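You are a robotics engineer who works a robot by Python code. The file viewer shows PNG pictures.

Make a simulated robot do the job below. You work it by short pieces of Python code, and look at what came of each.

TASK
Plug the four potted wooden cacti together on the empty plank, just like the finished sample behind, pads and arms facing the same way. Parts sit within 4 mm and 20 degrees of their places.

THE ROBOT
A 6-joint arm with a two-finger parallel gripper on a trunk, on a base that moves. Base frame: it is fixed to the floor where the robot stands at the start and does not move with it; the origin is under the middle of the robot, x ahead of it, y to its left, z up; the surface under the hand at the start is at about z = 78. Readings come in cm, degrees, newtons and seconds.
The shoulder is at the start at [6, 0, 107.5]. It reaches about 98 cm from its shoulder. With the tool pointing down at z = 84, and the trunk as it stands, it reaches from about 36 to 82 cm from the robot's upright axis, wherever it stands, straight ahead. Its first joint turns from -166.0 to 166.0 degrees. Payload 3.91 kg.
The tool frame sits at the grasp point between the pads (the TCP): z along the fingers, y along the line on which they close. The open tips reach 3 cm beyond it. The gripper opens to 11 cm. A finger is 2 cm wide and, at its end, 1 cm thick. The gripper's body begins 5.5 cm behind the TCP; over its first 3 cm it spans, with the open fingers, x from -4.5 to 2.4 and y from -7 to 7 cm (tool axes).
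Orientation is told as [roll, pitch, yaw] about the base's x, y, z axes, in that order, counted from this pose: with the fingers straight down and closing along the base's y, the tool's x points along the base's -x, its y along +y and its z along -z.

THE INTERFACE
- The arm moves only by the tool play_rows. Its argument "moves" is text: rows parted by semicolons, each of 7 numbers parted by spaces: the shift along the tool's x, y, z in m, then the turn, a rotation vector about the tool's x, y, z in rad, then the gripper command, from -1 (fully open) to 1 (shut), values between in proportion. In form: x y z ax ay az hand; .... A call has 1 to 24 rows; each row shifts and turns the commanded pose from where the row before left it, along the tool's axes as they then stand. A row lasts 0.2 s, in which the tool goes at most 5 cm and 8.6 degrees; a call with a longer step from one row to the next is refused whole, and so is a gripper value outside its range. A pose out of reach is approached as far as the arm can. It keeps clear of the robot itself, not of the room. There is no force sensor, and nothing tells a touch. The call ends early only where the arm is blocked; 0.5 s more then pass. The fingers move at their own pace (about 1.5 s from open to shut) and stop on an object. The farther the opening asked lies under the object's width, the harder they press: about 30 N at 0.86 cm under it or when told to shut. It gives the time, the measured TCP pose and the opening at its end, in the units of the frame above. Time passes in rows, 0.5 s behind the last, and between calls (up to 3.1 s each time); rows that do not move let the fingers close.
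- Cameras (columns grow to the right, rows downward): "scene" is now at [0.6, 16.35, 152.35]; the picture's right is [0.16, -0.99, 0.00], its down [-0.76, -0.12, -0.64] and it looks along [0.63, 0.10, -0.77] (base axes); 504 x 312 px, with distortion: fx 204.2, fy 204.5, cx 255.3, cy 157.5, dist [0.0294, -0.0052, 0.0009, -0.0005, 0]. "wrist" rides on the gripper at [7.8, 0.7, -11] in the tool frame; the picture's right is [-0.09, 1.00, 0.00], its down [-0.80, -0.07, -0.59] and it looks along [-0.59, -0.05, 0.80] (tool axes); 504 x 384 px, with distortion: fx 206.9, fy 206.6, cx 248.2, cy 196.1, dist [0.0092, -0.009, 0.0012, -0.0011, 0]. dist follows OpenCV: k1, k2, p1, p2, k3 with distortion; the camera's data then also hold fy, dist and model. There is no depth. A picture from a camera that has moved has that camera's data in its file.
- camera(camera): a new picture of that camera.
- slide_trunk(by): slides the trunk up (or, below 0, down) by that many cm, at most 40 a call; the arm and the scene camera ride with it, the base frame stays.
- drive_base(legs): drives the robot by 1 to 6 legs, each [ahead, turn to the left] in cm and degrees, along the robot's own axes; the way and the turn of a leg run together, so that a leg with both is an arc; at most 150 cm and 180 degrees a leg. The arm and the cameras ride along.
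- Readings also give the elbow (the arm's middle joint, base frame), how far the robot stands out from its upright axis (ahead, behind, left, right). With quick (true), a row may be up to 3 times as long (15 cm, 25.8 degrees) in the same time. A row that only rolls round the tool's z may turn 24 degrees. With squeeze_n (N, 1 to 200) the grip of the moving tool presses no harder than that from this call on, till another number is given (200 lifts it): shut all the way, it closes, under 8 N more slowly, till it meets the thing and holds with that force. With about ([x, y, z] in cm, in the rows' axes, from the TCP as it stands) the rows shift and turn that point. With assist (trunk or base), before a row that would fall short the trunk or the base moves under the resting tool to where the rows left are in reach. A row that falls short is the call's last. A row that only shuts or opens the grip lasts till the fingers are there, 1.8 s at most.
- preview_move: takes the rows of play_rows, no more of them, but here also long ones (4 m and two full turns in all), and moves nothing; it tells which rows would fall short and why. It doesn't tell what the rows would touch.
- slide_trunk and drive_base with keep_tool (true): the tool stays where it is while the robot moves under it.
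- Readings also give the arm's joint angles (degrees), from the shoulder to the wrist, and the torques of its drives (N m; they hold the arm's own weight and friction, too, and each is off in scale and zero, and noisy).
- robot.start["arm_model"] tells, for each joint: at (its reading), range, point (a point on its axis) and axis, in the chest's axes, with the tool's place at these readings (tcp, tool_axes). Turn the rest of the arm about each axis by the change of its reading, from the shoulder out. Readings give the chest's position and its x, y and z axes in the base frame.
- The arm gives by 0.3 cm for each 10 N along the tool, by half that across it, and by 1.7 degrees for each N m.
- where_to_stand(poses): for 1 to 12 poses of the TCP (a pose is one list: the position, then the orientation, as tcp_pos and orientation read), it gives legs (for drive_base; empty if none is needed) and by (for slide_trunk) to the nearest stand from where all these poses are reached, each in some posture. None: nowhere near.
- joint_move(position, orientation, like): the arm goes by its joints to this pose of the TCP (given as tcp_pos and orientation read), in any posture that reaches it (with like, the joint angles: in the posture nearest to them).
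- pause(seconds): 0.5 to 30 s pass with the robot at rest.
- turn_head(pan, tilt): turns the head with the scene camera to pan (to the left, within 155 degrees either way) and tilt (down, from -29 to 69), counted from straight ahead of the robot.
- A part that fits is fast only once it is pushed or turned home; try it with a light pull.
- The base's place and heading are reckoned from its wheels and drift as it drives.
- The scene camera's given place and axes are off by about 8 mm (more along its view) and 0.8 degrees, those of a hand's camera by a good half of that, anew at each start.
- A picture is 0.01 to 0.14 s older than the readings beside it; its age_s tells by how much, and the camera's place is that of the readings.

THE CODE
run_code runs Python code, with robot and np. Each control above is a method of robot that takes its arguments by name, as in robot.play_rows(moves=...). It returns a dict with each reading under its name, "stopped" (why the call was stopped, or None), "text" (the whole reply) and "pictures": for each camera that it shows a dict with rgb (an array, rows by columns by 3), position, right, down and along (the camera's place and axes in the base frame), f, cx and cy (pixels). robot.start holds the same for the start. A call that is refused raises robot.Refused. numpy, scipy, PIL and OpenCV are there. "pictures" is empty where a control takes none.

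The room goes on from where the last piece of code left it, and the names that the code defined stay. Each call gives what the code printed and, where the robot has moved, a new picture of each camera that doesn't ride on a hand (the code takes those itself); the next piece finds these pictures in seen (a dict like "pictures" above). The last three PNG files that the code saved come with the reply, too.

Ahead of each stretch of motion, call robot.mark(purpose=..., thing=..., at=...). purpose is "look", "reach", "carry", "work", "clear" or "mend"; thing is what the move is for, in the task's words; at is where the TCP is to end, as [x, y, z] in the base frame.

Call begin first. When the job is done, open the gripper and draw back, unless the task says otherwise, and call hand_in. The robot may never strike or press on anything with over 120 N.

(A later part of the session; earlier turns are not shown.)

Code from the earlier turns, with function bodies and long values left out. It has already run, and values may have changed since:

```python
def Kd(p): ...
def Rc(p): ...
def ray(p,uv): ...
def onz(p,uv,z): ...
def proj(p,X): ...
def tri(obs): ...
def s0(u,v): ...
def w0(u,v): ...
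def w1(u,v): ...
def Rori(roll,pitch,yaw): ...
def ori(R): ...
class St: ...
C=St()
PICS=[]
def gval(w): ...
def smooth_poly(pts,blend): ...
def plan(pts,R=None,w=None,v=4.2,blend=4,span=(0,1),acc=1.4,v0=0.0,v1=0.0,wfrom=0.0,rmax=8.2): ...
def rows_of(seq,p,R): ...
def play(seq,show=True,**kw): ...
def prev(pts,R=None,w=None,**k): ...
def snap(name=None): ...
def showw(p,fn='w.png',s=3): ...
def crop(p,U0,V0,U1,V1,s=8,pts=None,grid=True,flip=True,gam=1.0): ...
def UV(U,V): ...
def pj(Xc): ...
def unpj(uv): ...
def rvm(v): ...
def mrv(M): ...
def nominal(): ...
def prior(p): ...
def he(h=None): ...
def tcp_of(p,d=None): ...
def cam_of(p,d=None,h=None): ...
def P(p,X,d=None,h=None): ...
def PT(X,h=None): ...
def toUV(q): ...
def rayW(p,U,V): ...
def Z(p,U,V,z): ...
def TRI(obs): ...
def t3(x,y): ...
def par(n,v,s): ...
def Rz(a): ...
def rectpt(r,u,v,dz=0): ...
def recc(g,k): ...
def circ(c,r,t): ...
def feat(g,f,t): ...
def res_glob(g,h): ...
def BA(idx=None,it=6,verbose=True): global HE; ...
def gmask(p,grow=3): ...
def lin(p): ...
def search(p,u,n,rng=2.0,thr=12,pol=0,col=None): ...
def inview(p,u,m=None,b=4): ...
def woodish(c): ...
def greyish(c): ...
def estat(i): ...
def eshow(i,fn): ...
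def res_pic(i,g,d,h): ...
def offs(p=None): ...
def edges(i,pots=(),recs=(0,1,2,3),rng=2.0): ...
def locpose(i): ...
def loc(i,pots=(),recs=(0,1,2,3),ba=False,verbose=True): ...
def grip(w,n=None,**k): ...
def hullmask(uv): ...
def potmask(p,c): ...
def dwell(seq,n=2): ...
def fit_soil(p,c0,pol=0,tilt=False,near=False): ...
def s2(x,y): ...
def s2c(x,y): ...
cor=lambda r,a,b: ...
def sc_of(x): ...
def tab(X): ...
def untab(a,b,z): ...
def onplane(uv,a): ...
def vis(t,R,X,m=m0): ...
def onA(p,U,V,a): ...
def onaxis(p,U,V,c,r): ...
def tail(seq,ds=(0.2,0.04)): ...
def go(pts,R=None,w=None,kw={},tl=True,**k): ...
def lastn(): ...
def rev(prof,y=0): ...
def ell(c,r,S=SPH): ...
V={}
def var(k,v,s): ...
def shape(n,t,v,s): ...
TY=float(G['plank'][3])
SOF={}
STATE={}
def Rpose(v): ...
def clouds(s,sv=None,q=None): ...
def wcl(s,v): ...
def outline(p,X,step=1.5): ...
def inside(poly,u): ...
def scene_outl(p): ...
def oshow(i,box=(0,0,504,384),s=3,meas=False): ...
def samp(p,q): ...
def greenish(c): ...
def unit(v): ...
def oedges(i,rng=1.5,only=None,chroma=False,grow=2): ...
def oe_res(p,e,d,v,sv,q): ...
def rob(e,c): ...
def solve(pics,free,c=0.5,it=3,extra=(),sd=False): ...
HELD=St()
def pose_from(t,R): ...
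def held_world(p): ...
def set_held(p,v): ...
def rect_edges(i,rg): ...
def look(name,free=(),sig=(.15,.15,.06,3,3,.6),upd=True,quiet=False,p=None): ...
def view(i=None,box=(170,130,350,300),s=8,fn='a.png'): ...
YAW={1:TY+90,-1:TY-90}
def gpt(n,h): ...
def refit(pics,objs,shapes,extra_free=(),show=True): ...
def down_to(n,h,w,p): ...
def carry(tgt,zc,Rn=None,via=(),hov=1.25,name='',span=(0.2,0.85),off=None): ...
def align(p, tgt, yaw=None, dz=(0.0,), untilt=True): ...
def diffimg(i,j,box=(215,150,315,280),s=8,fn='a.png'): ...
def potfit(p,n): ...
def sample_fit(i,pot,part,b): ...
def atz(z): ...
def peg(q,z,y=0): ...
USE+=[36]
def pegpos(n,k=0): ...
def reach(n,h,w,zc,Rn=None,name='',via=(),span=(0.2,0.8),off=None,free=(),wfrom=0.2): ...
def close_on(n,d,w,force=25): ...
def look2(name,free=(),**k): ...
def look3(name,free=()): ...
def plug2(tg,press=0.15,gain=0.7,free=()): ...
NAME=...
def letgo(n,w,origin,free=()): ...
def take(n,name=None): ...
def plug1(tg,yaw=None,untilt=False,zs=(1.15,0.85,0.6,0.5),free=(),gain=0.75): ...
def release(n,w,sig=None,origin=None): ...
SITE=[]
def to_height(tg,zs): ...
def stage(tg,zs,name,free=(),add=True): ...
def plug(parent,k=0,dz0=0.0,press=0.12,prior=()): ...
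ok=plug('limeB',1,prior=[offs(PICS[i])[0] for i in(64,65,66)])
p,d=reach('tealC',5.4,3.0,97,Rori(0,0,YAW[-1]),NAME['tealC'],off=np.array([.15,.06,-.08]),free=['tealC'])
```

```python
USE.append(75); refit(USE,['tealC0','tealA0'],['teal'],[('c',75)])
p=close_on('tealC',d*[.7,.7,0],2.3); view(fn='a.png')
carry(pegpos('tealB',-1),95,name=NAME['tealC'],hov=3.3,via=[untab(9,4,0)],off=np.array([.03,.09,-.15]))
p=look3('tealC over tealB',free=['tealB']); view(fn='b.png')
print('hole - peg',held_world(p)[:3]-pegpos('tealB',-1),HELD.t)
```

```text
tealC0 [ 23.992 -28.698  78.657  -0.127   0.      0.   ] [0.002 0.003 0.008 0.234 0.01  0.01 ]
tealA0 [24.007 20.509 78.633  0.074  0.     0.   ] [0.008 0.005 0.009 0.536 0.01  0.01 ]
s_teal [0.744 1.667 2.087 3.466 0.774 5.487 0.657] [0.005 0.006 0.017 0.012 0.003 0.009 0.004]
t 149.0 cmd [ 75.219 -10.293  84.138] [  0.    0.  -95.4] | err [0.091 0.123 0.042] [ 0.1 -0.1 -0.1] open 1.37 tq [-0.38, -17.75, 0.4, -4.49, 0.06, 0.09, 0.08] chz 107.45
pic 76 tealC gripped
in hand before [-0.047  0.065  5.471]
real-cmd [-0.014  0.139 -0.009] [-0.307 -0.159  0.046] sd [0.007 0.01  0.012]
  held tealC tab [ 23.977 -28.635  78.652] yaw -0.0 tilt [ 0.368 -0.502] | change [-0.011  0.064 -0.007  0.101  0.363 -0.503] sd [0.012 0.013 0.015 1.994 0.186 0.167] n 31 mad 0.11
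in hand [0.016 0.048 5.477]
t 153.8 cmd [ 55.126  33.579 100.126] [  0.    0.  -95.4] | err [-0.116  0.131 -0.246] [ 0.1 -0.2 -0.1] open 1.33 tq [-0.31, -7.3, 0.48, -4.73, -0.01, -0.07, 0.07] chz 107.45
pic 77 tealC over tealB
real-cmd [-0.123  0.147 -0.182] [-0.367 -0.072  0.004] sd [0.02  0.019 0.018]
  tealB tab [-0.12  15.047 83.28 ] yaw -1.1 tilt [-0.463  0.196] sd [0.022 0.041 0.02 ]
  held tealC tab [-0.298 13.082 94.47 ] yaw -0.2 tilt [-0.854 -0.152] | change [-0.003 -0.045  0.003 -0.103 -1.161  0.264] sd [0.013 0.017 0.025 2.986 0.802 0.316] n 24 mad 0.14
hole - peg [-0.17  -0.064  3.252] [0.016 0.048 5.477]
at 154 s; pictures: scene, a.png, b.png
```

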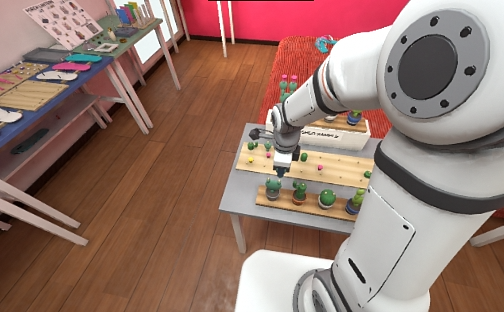

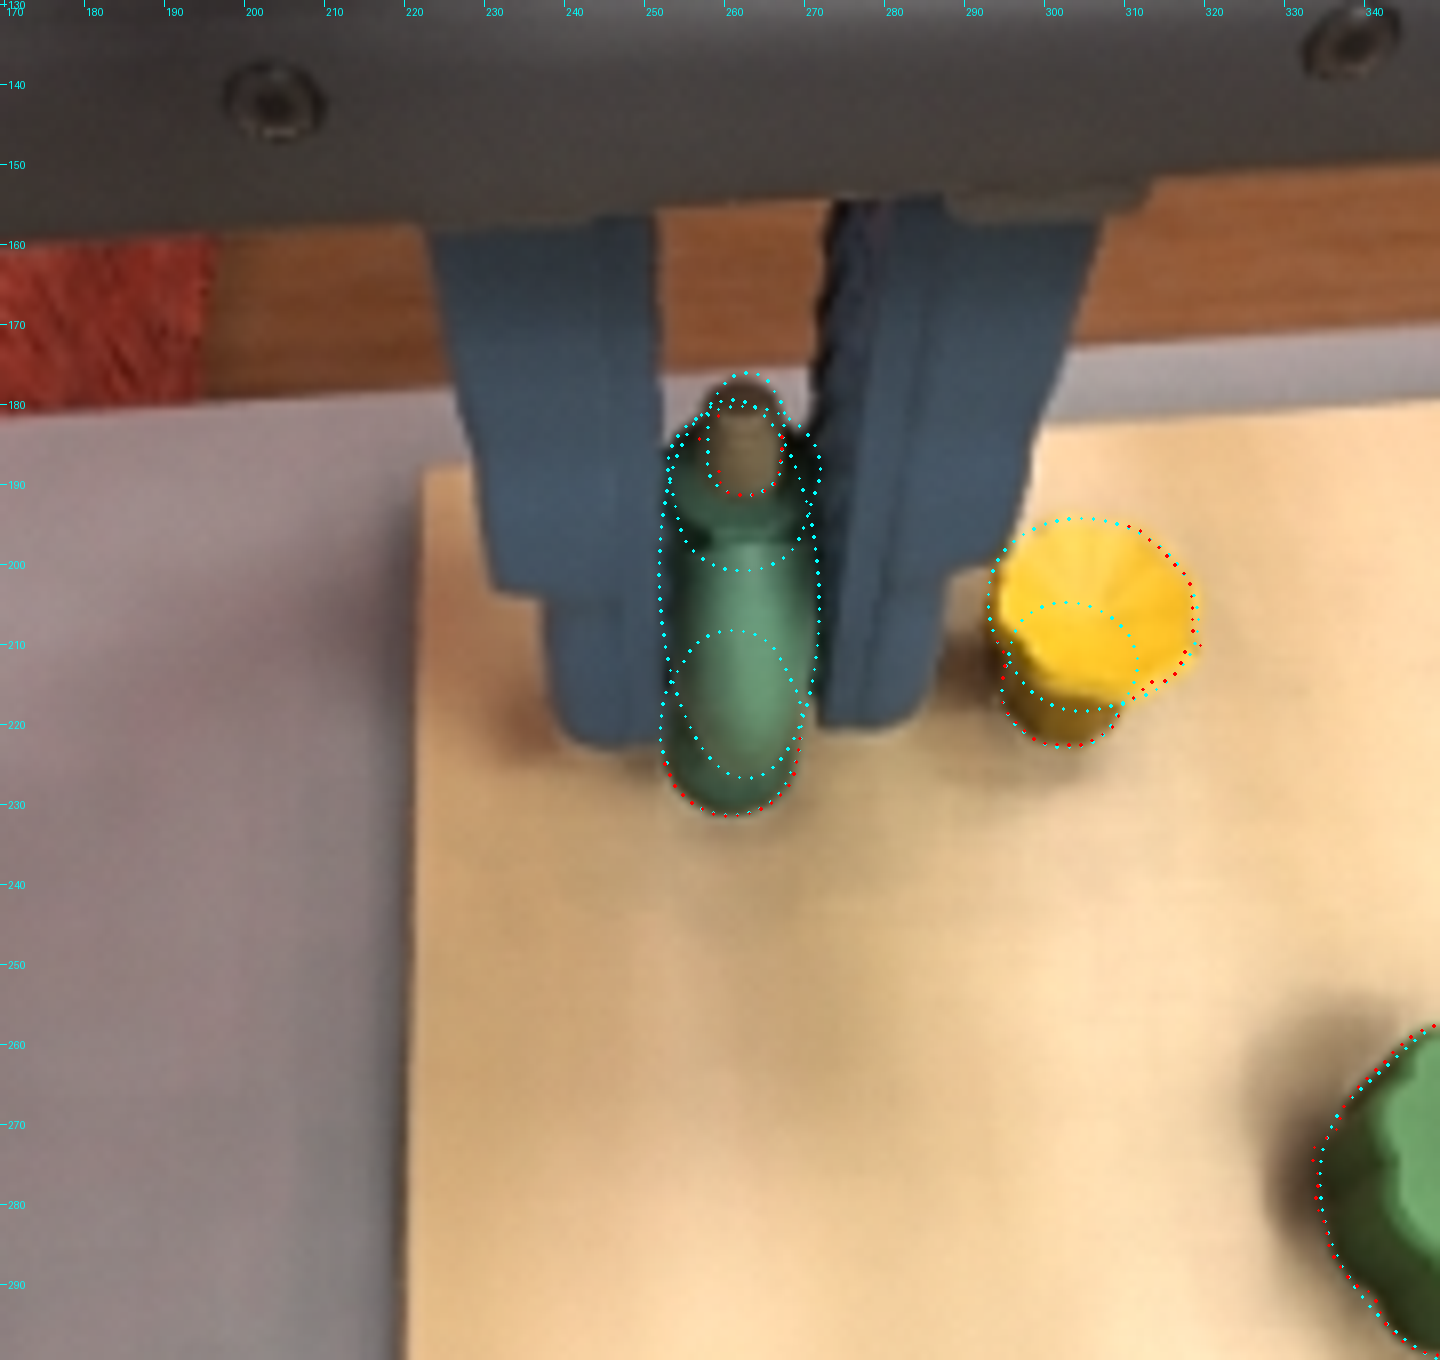

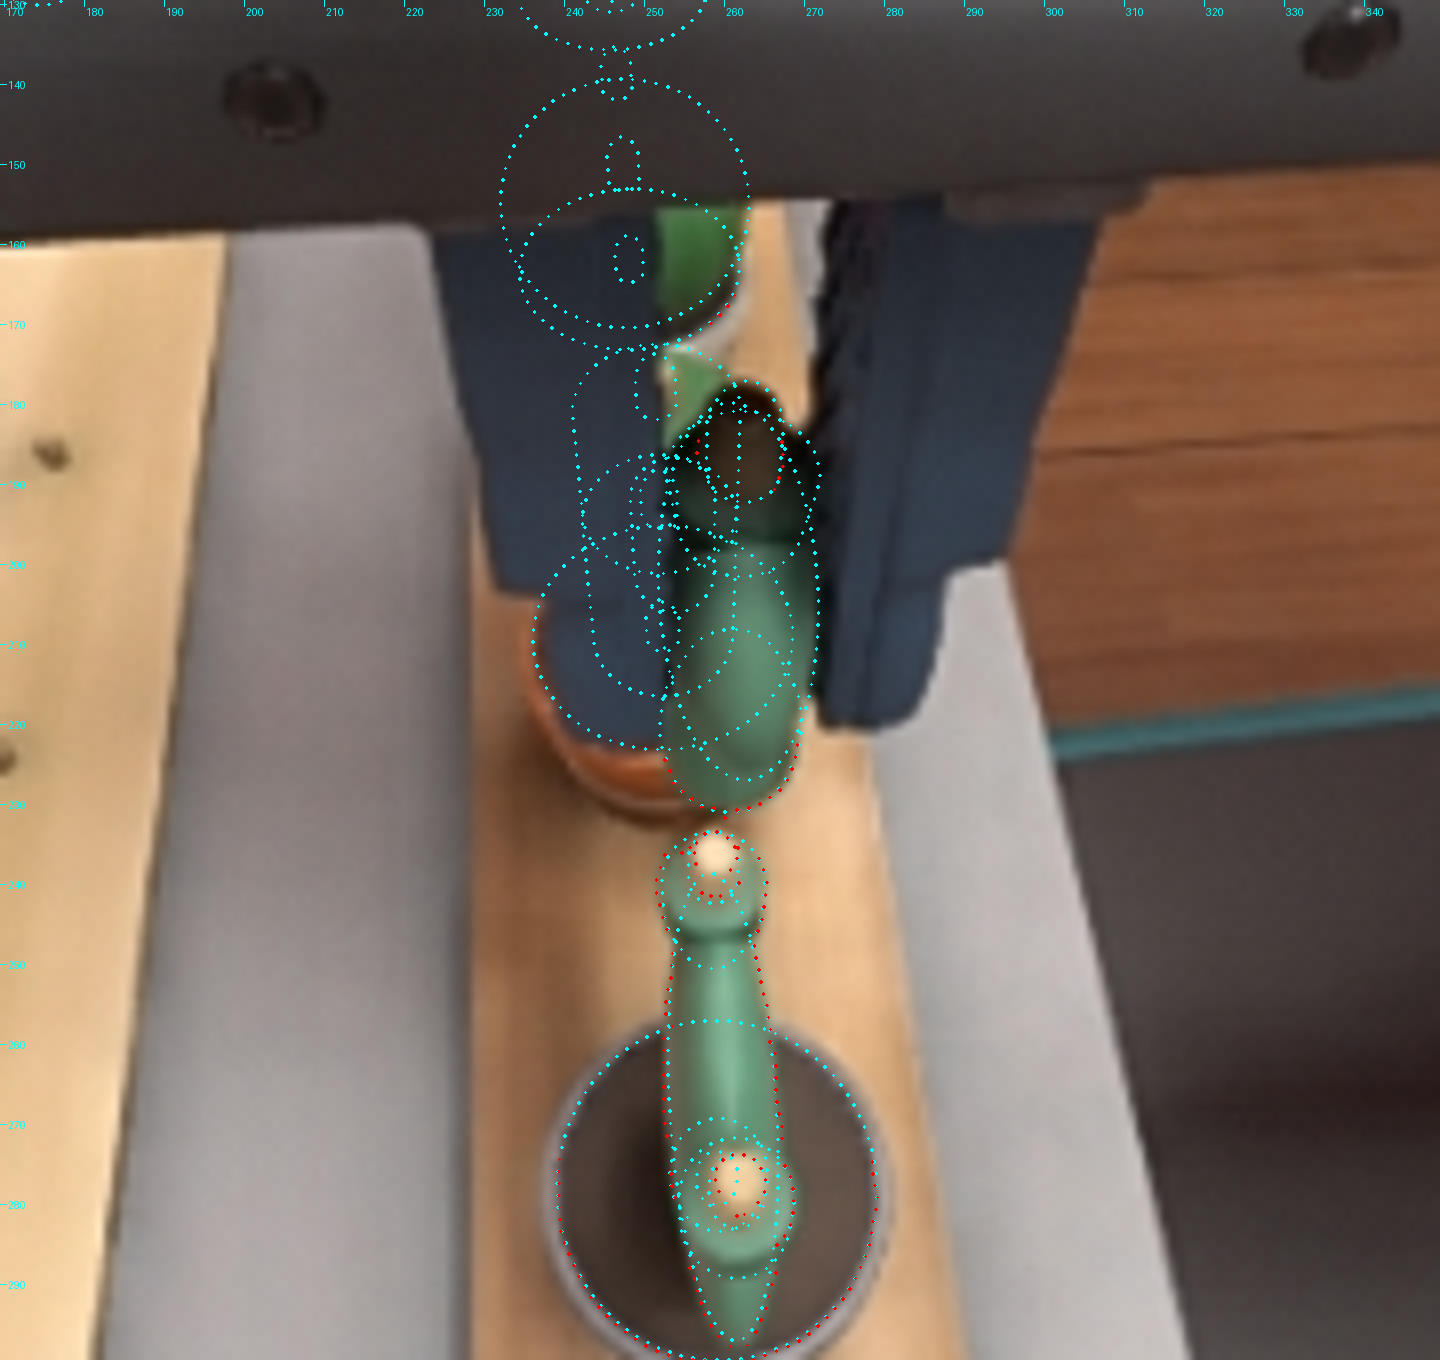

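```python
HELD.t[0]=-0.015
USE.append(77); refit(USE,['tealB1','pgrey1'],['tealB'],[('c',77)]); refit([77],['tealB1'],[])
OFF=np.array([-.04,.09,-.14])
ok=plug('tealB',-1,prior=[OFF]); print(ok); view()
```

```text
tealB1 [-0.141 15.035 83.25  -1.007 -0.193  0.284] [0.006 0.01  0.01  0.128 0.085 0.057]
pgrey1 [-0.095 15.012 78.828  5.435  0.     0.   ] [0.003 0.005 0.006 0.01  0.01  0.01 ]
s_tealB [0.737 2.872 3.667 4.833 0.764 1.906 7.897 0.66 ] [0.004 0.008 0.027 0.021 0.003 0.005 0.009 0.003]
tealB1 [-0.086 15.058 83.279 -1.119 -0.311 -0.121] [0.027 0.042 0.02  0.197 0.296 0.216]
t 155.3 cmd [55.239 33.702 97.42 ] [  0.    0.  -95.4] | err [-0.069  0.228 -0.31 ] [ 0.1 -0.2 -0.1] open 1.33 tq [-0.07, -8.17, 0.76, -3.92, 0.02, -0.06, 0.1] chz 107.45
pic 78 tealC entered
real-cmd [-0.07   0.143 -0.21 ] [-0.311 -0.09   0.122] sd [0.015 0.017 0.016]
  tealB tab [-0.125 15.062 83.275] yaw -1.2 tilt [-0.145  0.085] sd [0.02  0.038 0.02 ]
  held tealC tab [-0.131 13.276 91.735] yaw 0.0 tilt [-1.208  0.204] | change [ 0.016  0.038  0.002 -0.029 -1.573  0.636] sd [0.089 0.09  0.025 2.999 1.128 0.885] n 8 mad 0.57
>> hole - peg [0.004 0.043 0.548] z above plan -0.05
t 156.4 cmd [55.239 33.689 96.714] [  0.    0.  -95.4] | err [-0.059  0.091 -0.054] [ 0.1 -0.1  0. ] open 1.33 tq [0.26, -7.95, 0.54, -4.1, 0.06, -0.04, 0.05] chz 107.45
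pic 79 tealC home
real-cmd [-0.1    0.095 -0.121] [-0.269 -0.107  0.087] sd [0.014 0.017 0.016]
  tealB tab [-0.138 15.064 83.278] yaw -1.3 tilt [-0.064  0.357] sd [0.02 0.04 0.02]
  held tealC tab [-0.176 13.221 91.117] yaw -0.2 tilt [-1.108  0.352] | change [-0.005  0.045  0.002 -0.161 -1.514  0.801] sd [0.087 0.092 0.025 2.99  1.308 0.82 ] n 8 mad 0.42
>> hole - peg [-0.024 -0.014 -0.07 ] z above plan 0.05
True
at 156 s; pictures: scene, a.png
```

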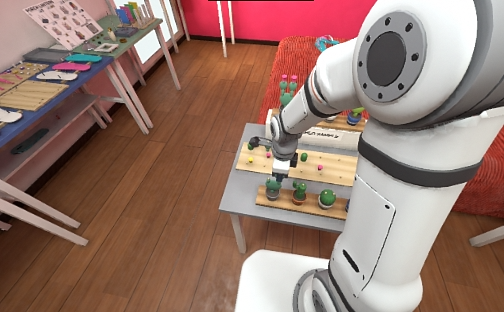

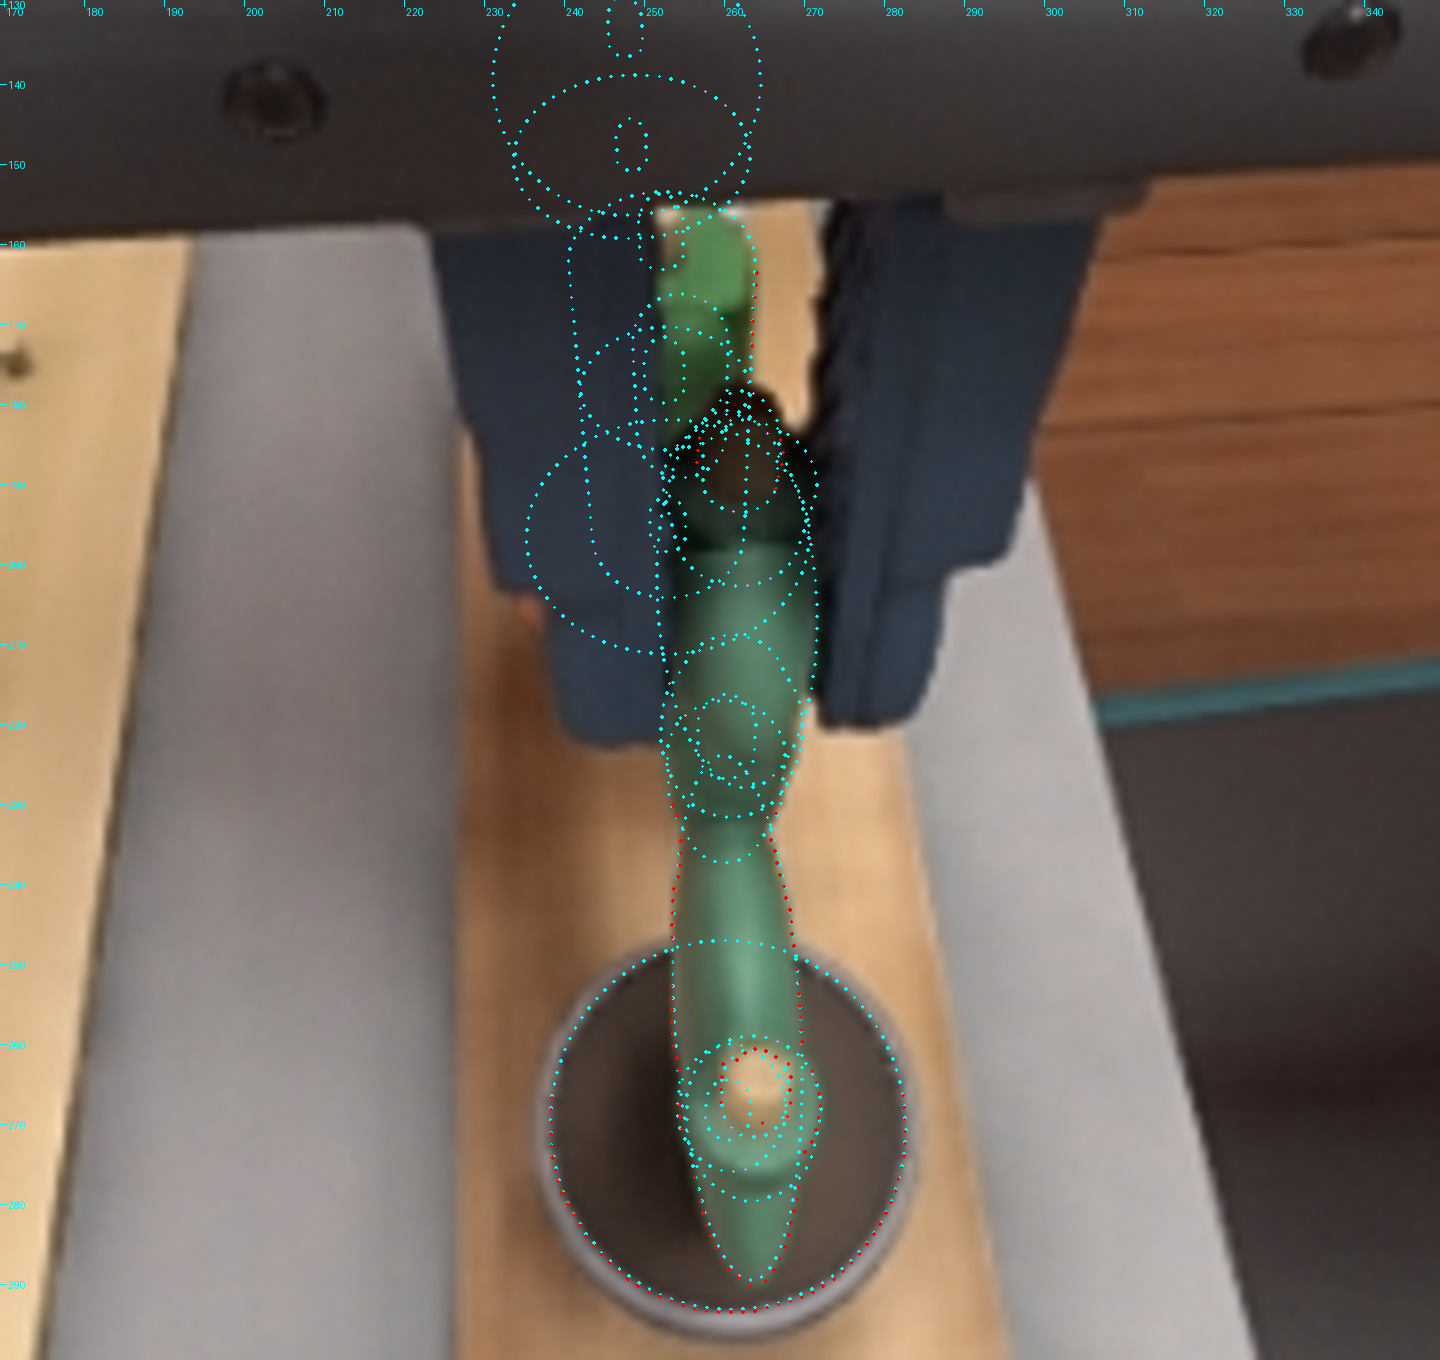

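```python
p=letgo('tealC',3.0,pegpos('tealB',-1)-[0,0,.05],['tealB'])
print(C.p, tab(C.p))
for n in ['tealA','pinkA','yelA','armA','tealB','tealC']:
    print(n, tab(V[STATE[n]][:3]), V[STATE[n]][3]-TY, V['s_'+SOF[n]])
print(tab(pegpos('tealB',1)), tab(pegpos('tealB',-1)))
view()
```

```text
t 157.1 cmd [55.239 33.689 96.714] [  0.    0.  -95.4] | err [-0.049  0.121 -0.084] [ 0.1 -0.1 -0.1] open 3.03 tq [-0.02, -8.31, 0.58, -3.93, -0.14, 0.1, 0.09] chz 107.45
pic 80 tealC released
real-cmd [-0.083  0.114 -0.158] [-0.261 -0.087  0.093] sd [0.014 0.016 0.015]
  tealC tab [-0.175 13.164 91.139] yaw -0.0 tilt [-0.393  0.663] sd [0.026 0.052 0.037]
  tealB tab [-0.125 15.084 83.277] yaw -0.9 tilt [0.16  0.249] sd [0.019 0.039 0.02 ]
[55.239 33.689 96.714] [-0.118 13.131 96.714]
tealA [24.007 20.509 78.633] 0.07428687536275635 [0.744 1.667 2.087 3.466 0.774 5.487 0.657]
pinkA [20.063 19.557 78.673] 0.0 [1.093 2.059 0.689 0.972]
yelA [15.875 27.009 78.678] 0.0 [1.089 2.084 0.689 0.918]
armA [23.996 28.719 78.674] 0.14328523395988224 [1.342 3.024 2.916 4.411 0.602]
tealB [-0.125 15.084 83.277] -0.9296596125408527 [0.737 2.872 3.667 4.833 0.764 1.906 7.897 0.66 ]
tealC [-0.175 13.164 91.139] -0.025793351760962757 [0.744 1.667 2.087 3.466 0.774 5.487 0.657]
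[-0.058 16.97  91.179] [-0.12 13.16 91.17]
at 157 s; pictures: scene, a.png
```

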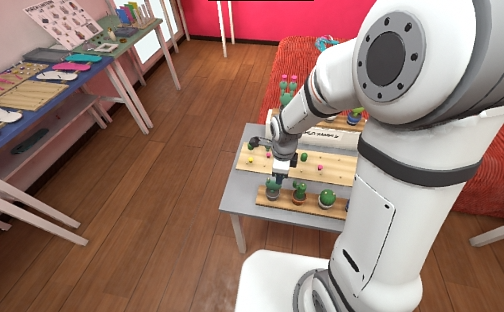

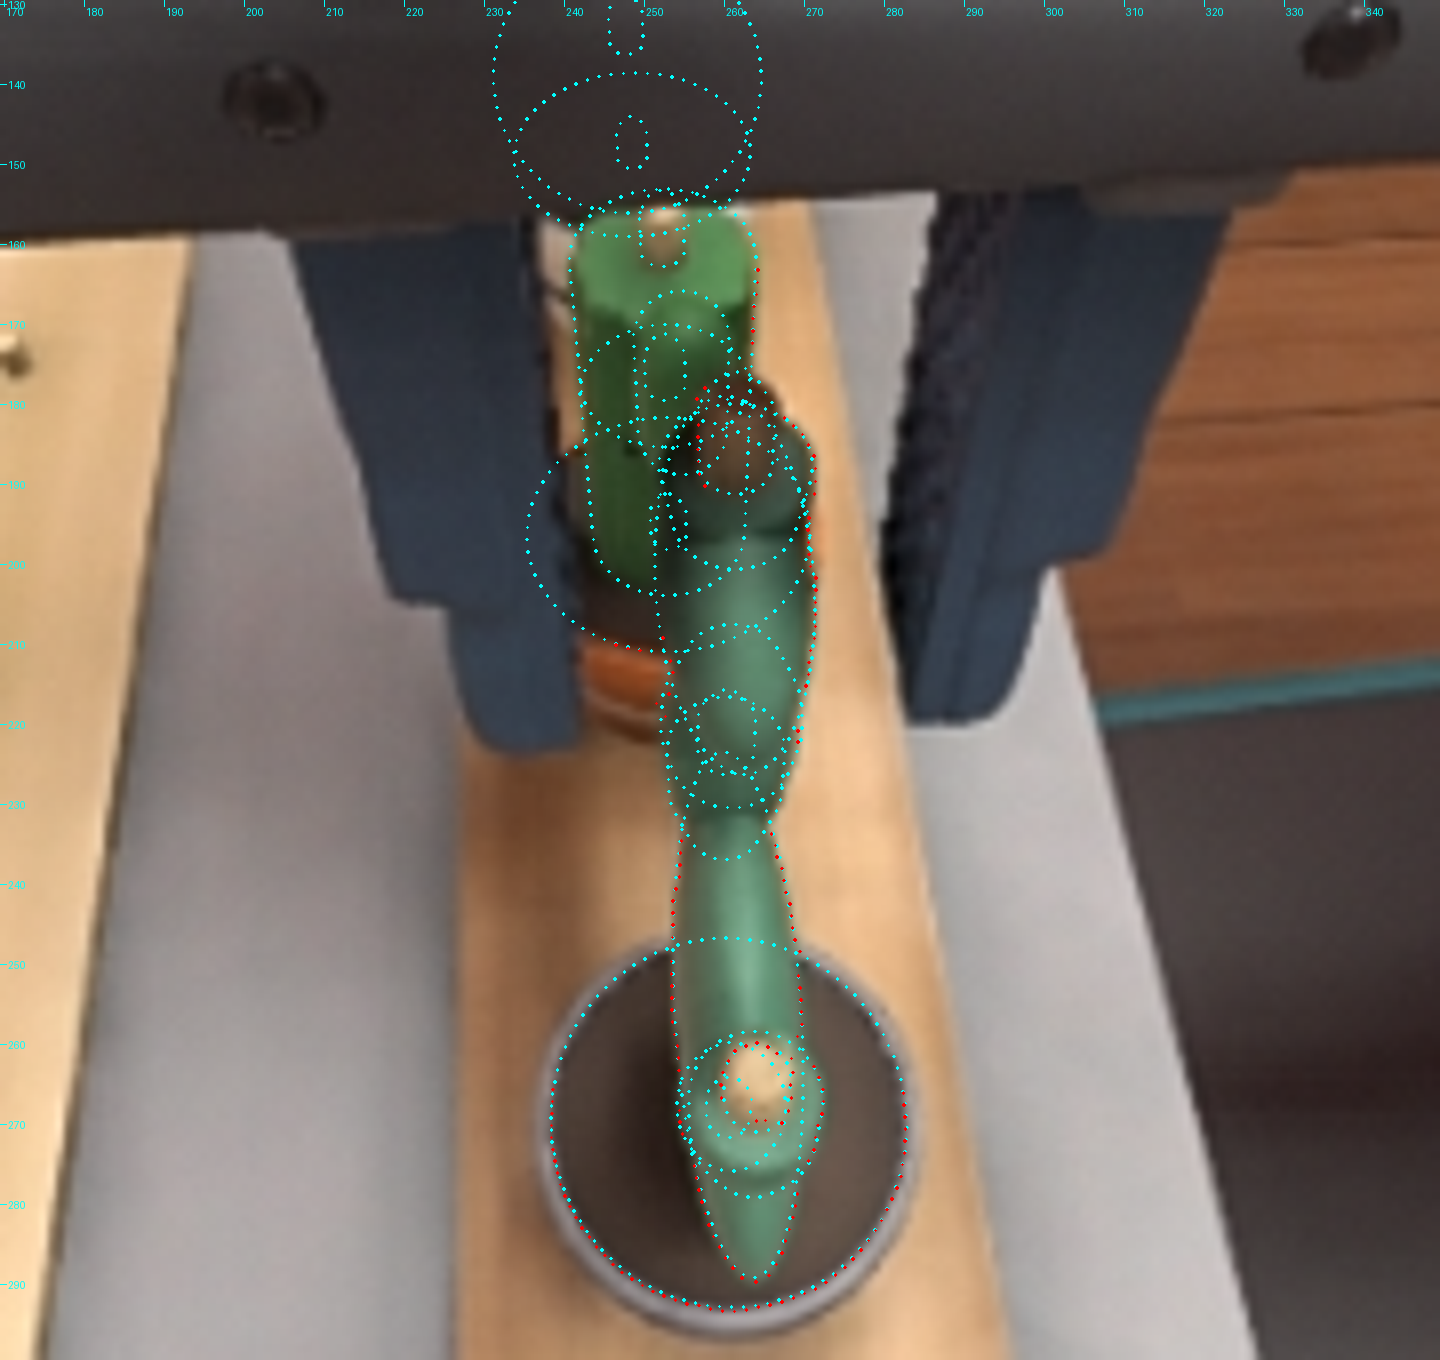

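```python
Rm=Rori(0,0,YAW[-1])
p,d=reach('tealA',5.4,3.0,101.0,Rm,NAME['tealA'],off=np.array([-.05,.1,-.25]),via=[untab(10,16,102)],free=['tealA'])
view()
```

```text
t 160.5 cmd [79.94  38.655 84.283] [  0.    0.  -95.4] | err [ 0.03  -0.015 -0.113] [ 0.1 -0.1 -0.1] open 3.03 tq [-0.1, -17.12, 0.23, -5.62, 0.01, 0.19, 0.13] chz 107.45
pic 81 at tealA
real-cmd [-0.091  0.019 -0.126] [-0.2   -0.07   0.101] sd [0.004 0.005 0.012]
  tealA tab [24.007 20.537 78.645] yaw -0.2 tilt [0. 0.] sd [0.007 0.015 0.019]
to go [ 0.044  0.109 -0.112]
at 161 s; pictures: scene, a.png
```

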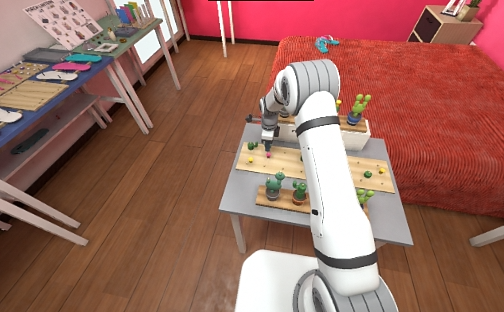

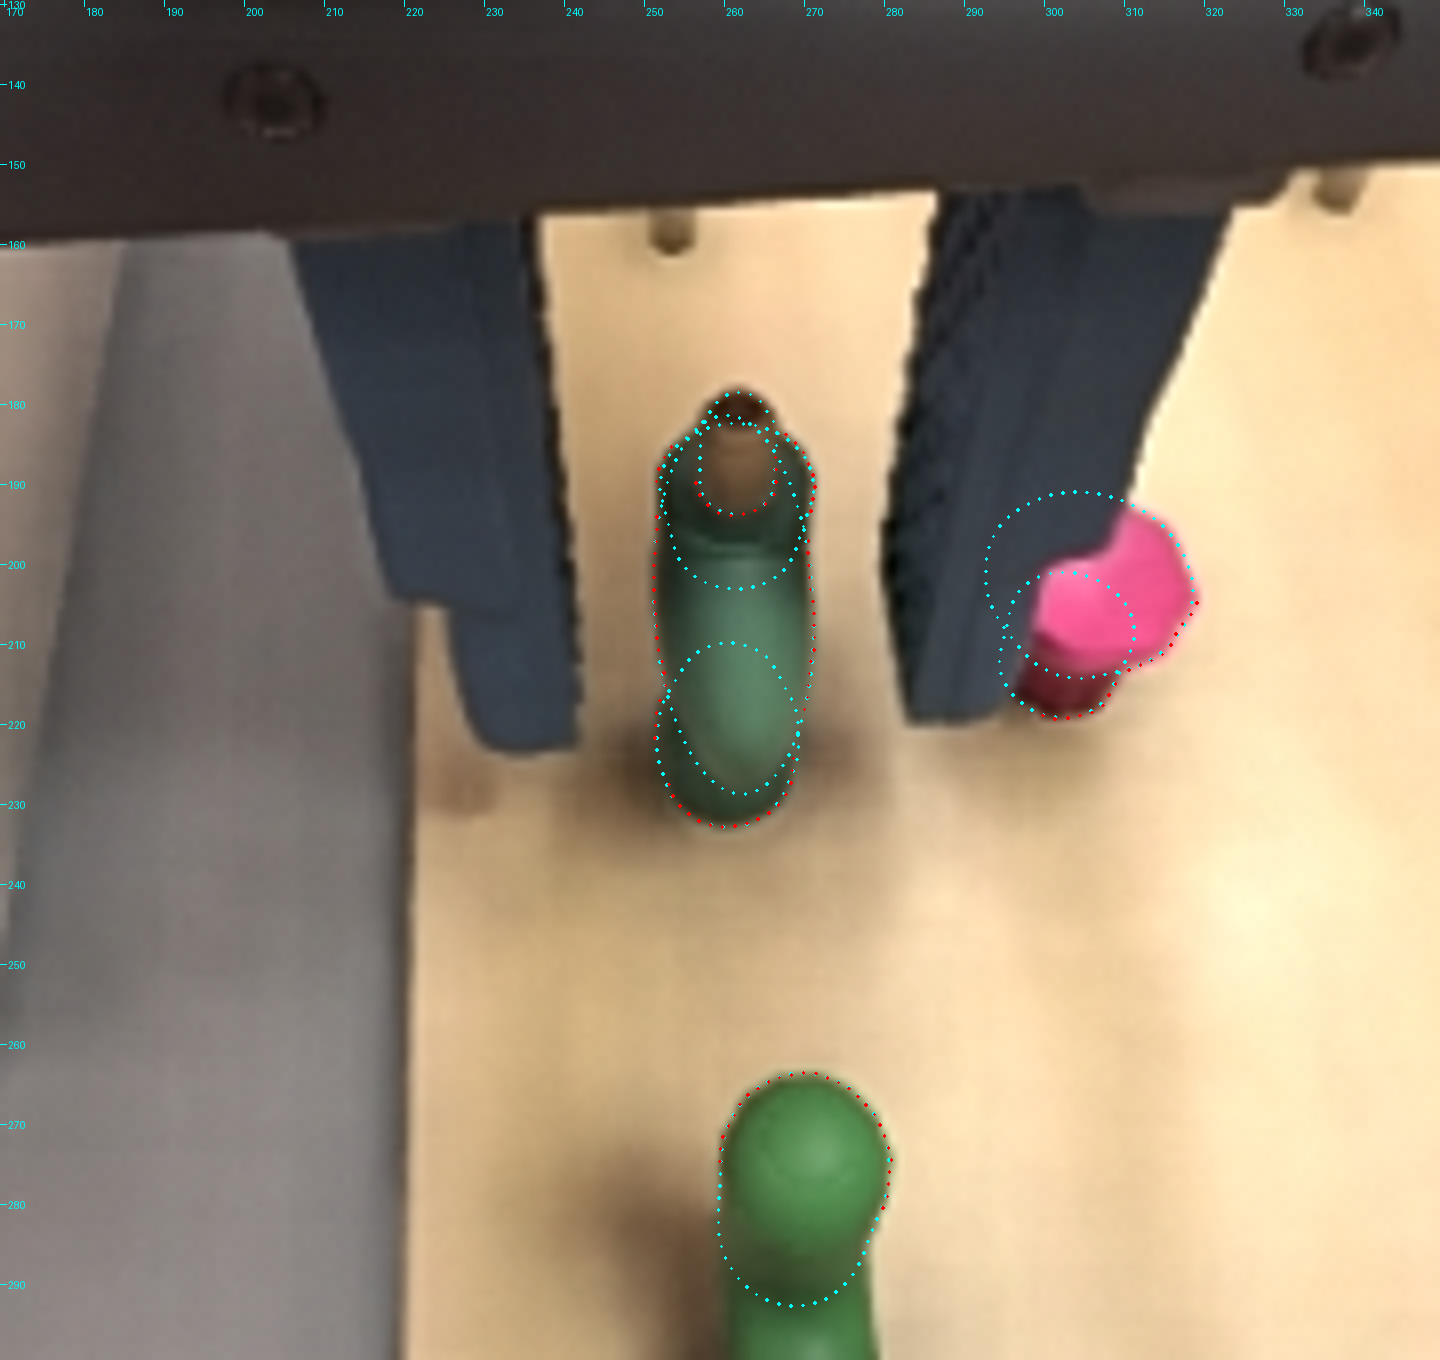

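```python
p=close_on('tealA',d*[.7,.7,0],2.3,force=25)
print(HELD.t, HELD.R)
view()
```

```text
t 161.5 cmd [79.971 38.731 84.283] [  0.    0.  -95.4] | err [ 0.109  0.099 -0.183] [ 0.  -0.2 -0.1] open 1.34 tq [0.28, -18.14, 0.61, -4.25, 0.0, -0.12, 0.09] chz 107.45
pic 82 tealA gripped
in hand before [-0.109  0.03   5.5  ]
real-cmd [-0.035  0.174 -0.138] [-0.184 -0.018  0.089] sd [0.004 0.005 0.012]
  held tealA tab [24.029 20.511 78.648] yaw -0.3 tilt [-0.168 -0.401] | change [ 0.019 -0.029  0.003 -0.114 -0.167 -0.401] sd [0.013 0.013 0.015 1.996 0.182 0.179] n 26 mad 0.16
in hand [-0.136  0.051  5.497]
[-0.136  0.051  5.497] [[-0.006  1.    -0.001]
 [ 1.     0.006 -0.007]
 [-0.007 -0.001 -1.   ]]
at 162 s; pictures: scene, a.png
```

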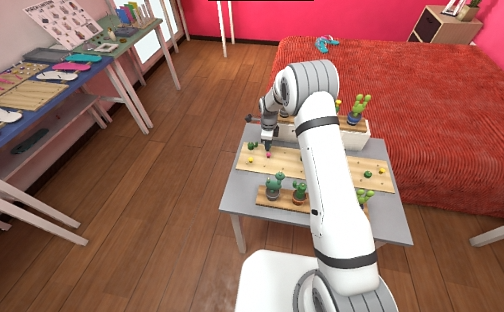

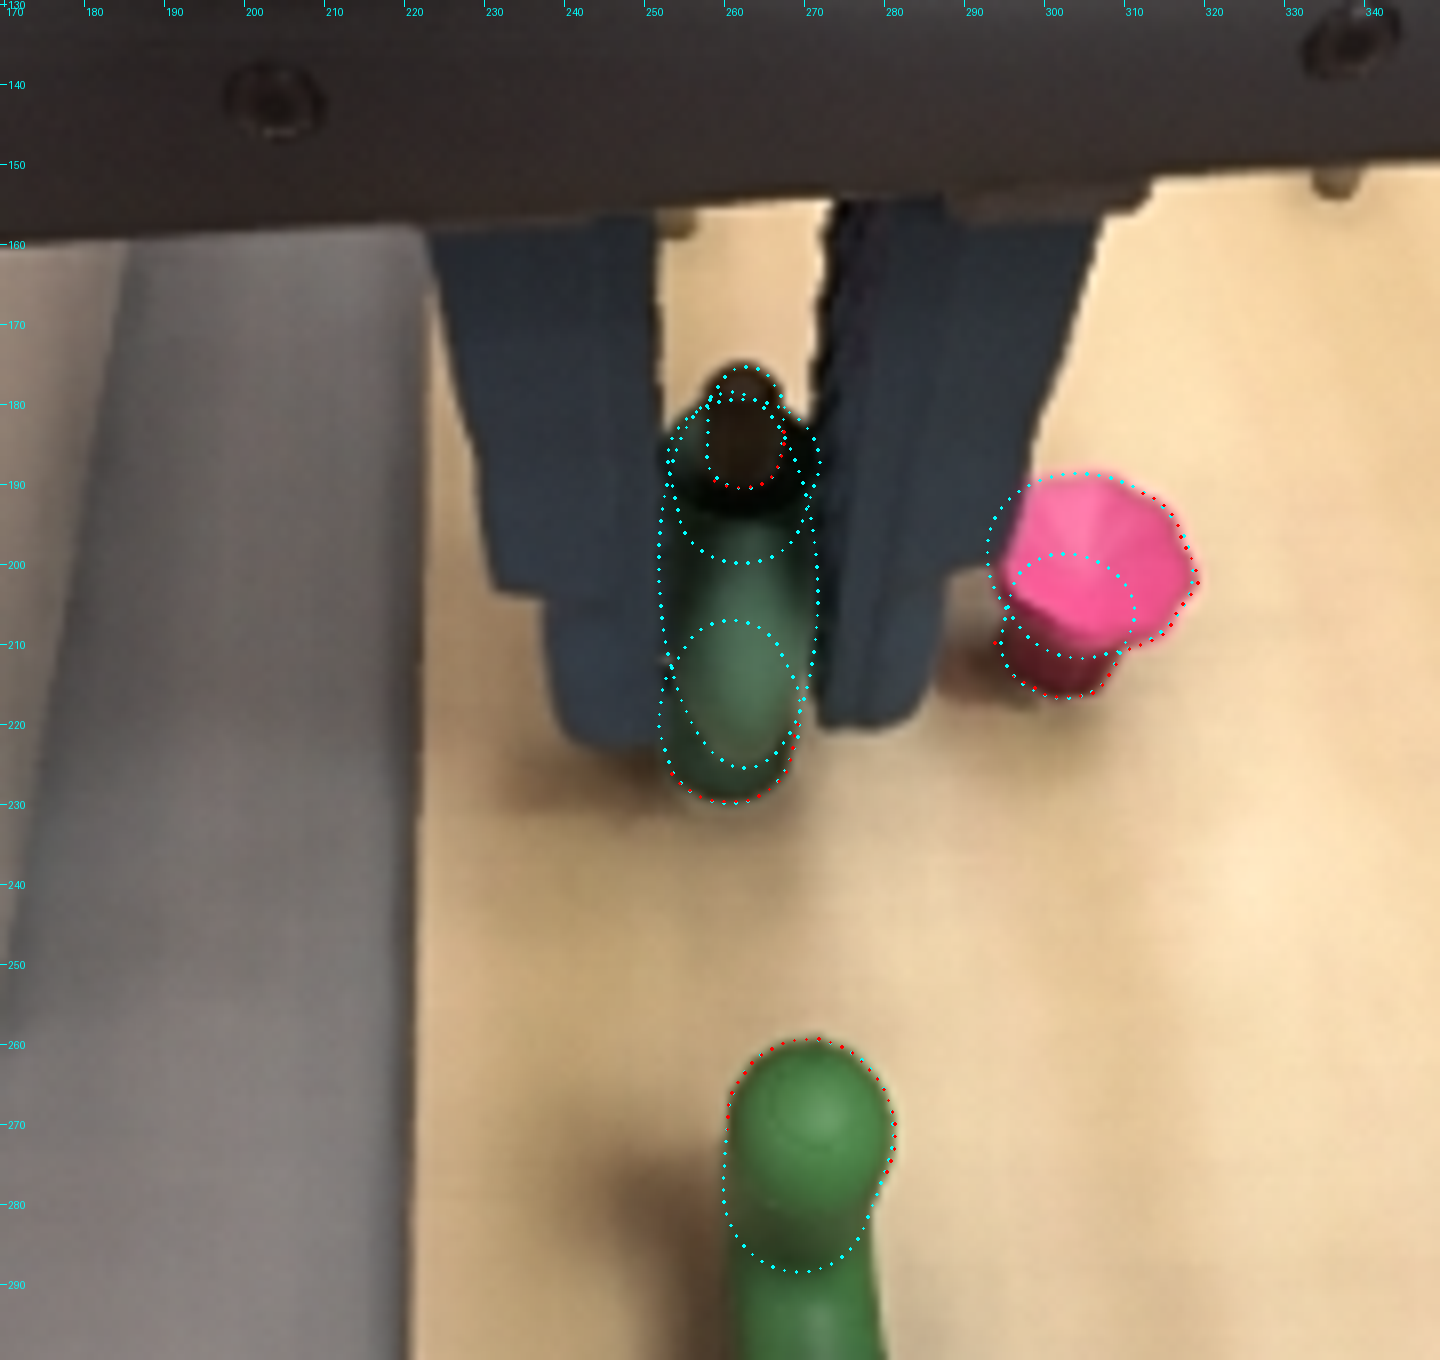

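```python
OFF=np.array([-.06,.11,-.16])
carry(pegpos('tealB',1),95.5,name=NAME['tealA'],hov=3.3,via=[untab(9,17.6,0)],off=OFF)
p=look3('tealA over tealB',free=['tealB']); print(held_world(p)[:3]-pegpos('tealB',1))
view()
```

```text
t 164.9 cmd [ 55.685  37.535 100.136] [  0.    0.  -95.4] | err [-0.005  0.185 -0.126] [ 0.  -0.2 -0.1] open 1.35 tq [0.21, -8.39, 0.29, -4.86, -0.07, -0.01, 0.09] chz 107.45
pic 83 tealA over tealB
real-cmd [-0.136  0.116 -0.124] [-0.243 -0.057  0.075] sd [0.02  0.022 0.018]
  tealB tab [-0.108 15.086 83.274] yaw -0.4 tilt [0.689 0.145] sd [0.019 0.037 0.02 ]
  held tealA tab [-0.088 17.012 94.515] yaw -0.3 tilt [-2.874  0.297] | change [ 0.044  0.061 -0.    -0.    -2.646  0.738] sd [0.044 0.058 0.025 2.985 1.47  0.505] n 12 mad 0.22
[-0.056  0.053  3.322]
at 165 s; pictures: scene, a.png
```

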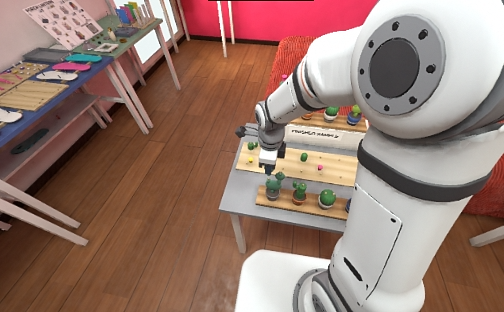

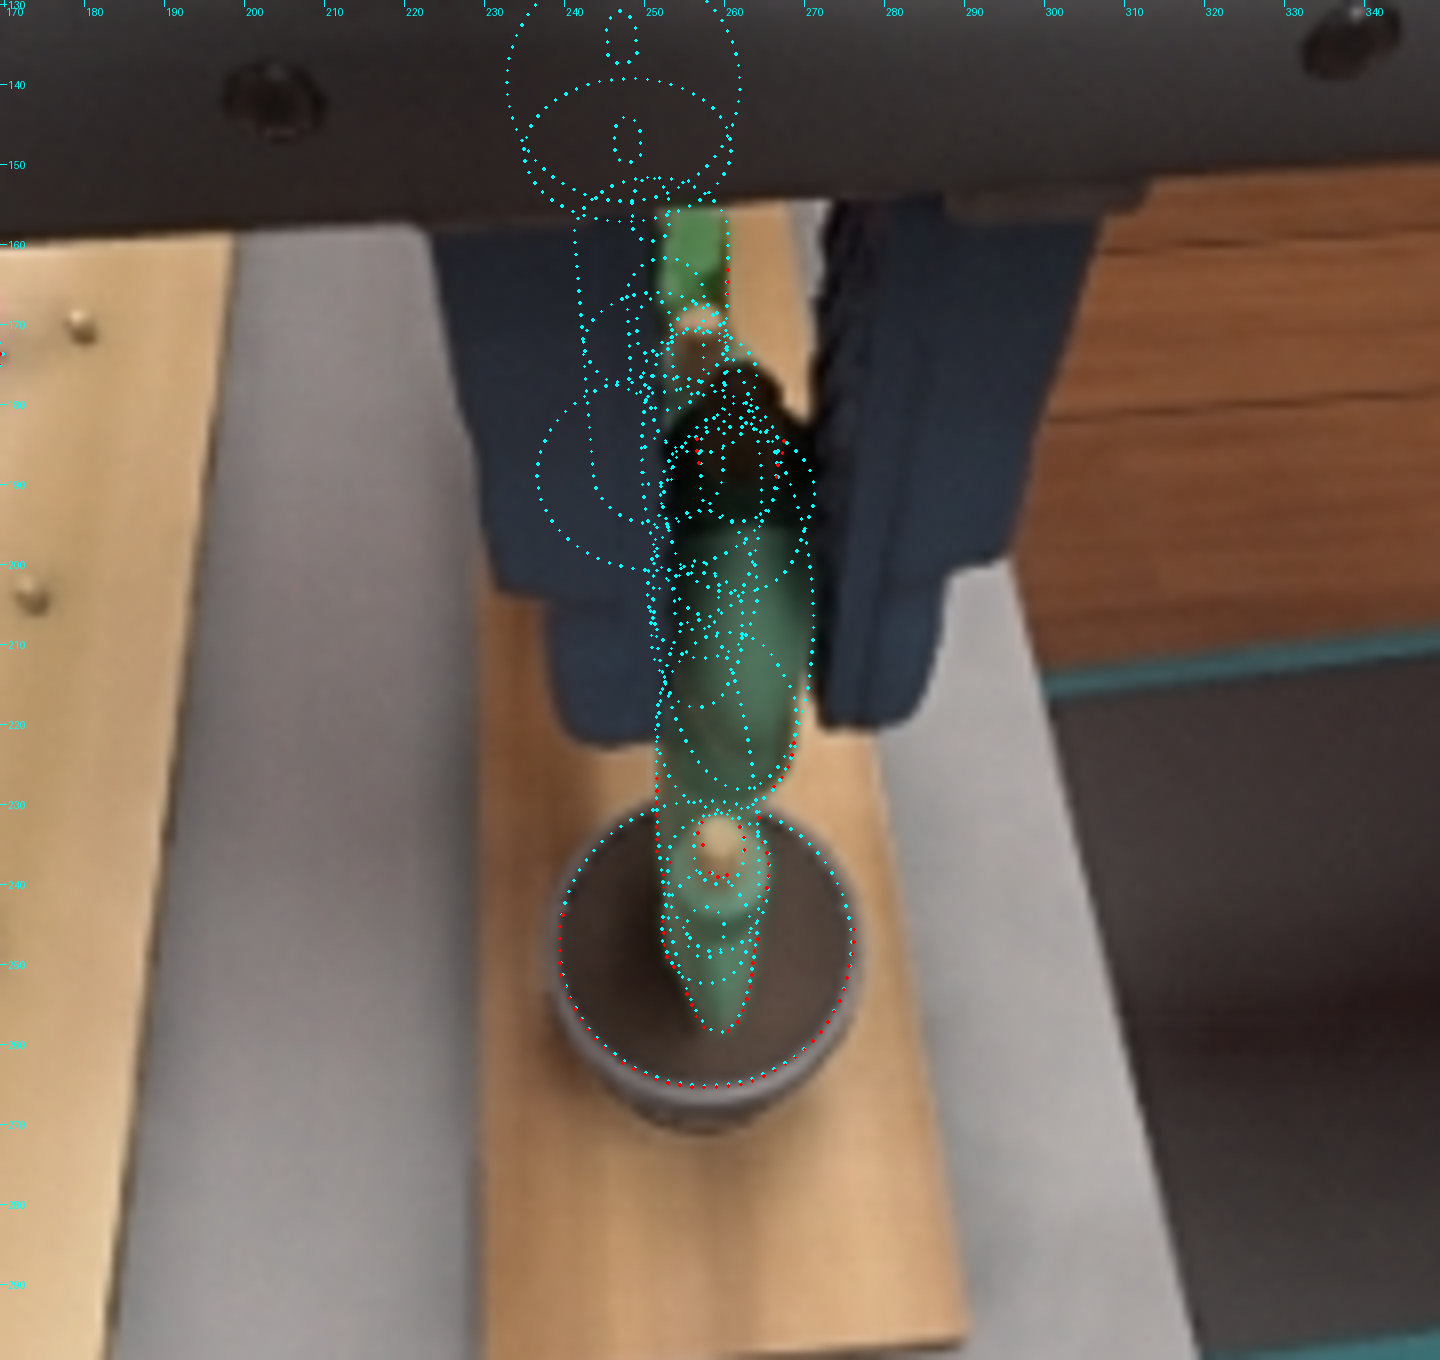

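```python
ok=plug('tealB',1,dz0=0,press=0.12,prior=[offs(PICS[i])[0] for i in (77,78,80)])
print(ok)
view()
```

```text
t 166.4 cmd [55.704 37.476 97.458] [  0.    0.  -95.4] | err [ 0.106  0.184 -0.248] [ 0.  -0.2 -0.1] open 1.35 tq [-0.35, -8.86, 0.2, -4.23, 0.04, -0.07, 0.11] chz 107.45
pic 84 tealA entered
real-cmd [-0.048  0.106 -0.21 ] [-0.295 -0.114  0.065] sd [0.013 0.02  0.016]
  tealB tab [-0.126 15.079 83.275] yaw -0.1 tilt [0.111 0.927] sd [0.019 0.041 0.02 ]
  held tealA tab [ 0.02  16.913 91.754] yaw -0.3 tilt [-1.516  0.046] | change [ 0.029  0.027  0.002 -0.006 -1.237  0.543] sd [0.087 0.09  0.025 2.998 1.097 0.898] n 9 mad 0.51
>> hole - peg [ 0.057 -0.021  0.559] z above plan -0.04
t 167.3 cmd [55.69  37.484 96.745] [  0.    0.  -95.4] | err [ 0.02   0.066 -0.125] [ 0.  -0.2 -0.1] open 1.35 tq [0.26, -8.62, 0.28, -3.9, -0.13, -0.1, 0.05] chz 107.45
pic 85 tealA home
real-cmd [-0.047 -0.003 -0.193] [-0.281 -0.074  0.103] sd [0.011 0.02  0.015]
  tealB tab [-0.079 15.04  83.277] yaw -0.7 tilt [0.21  0.117] sd [0.017 0.036 0.02 ]
  held tealA tab [-0.014 16.846 91.056] yaw -0.4 tilt [-2.49   0.739] | change [ 0.006  0.063  0.001 -0.1   -2.225  1.196] sd [0.086 0.093 0.025 2.993 1.425 0.885] n 8 mad 0.28
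>> hole - peg [ 0.04  -0.121 -0.138] z above plan -0.02
True
at 167 s; pictures: scene, a.png
```

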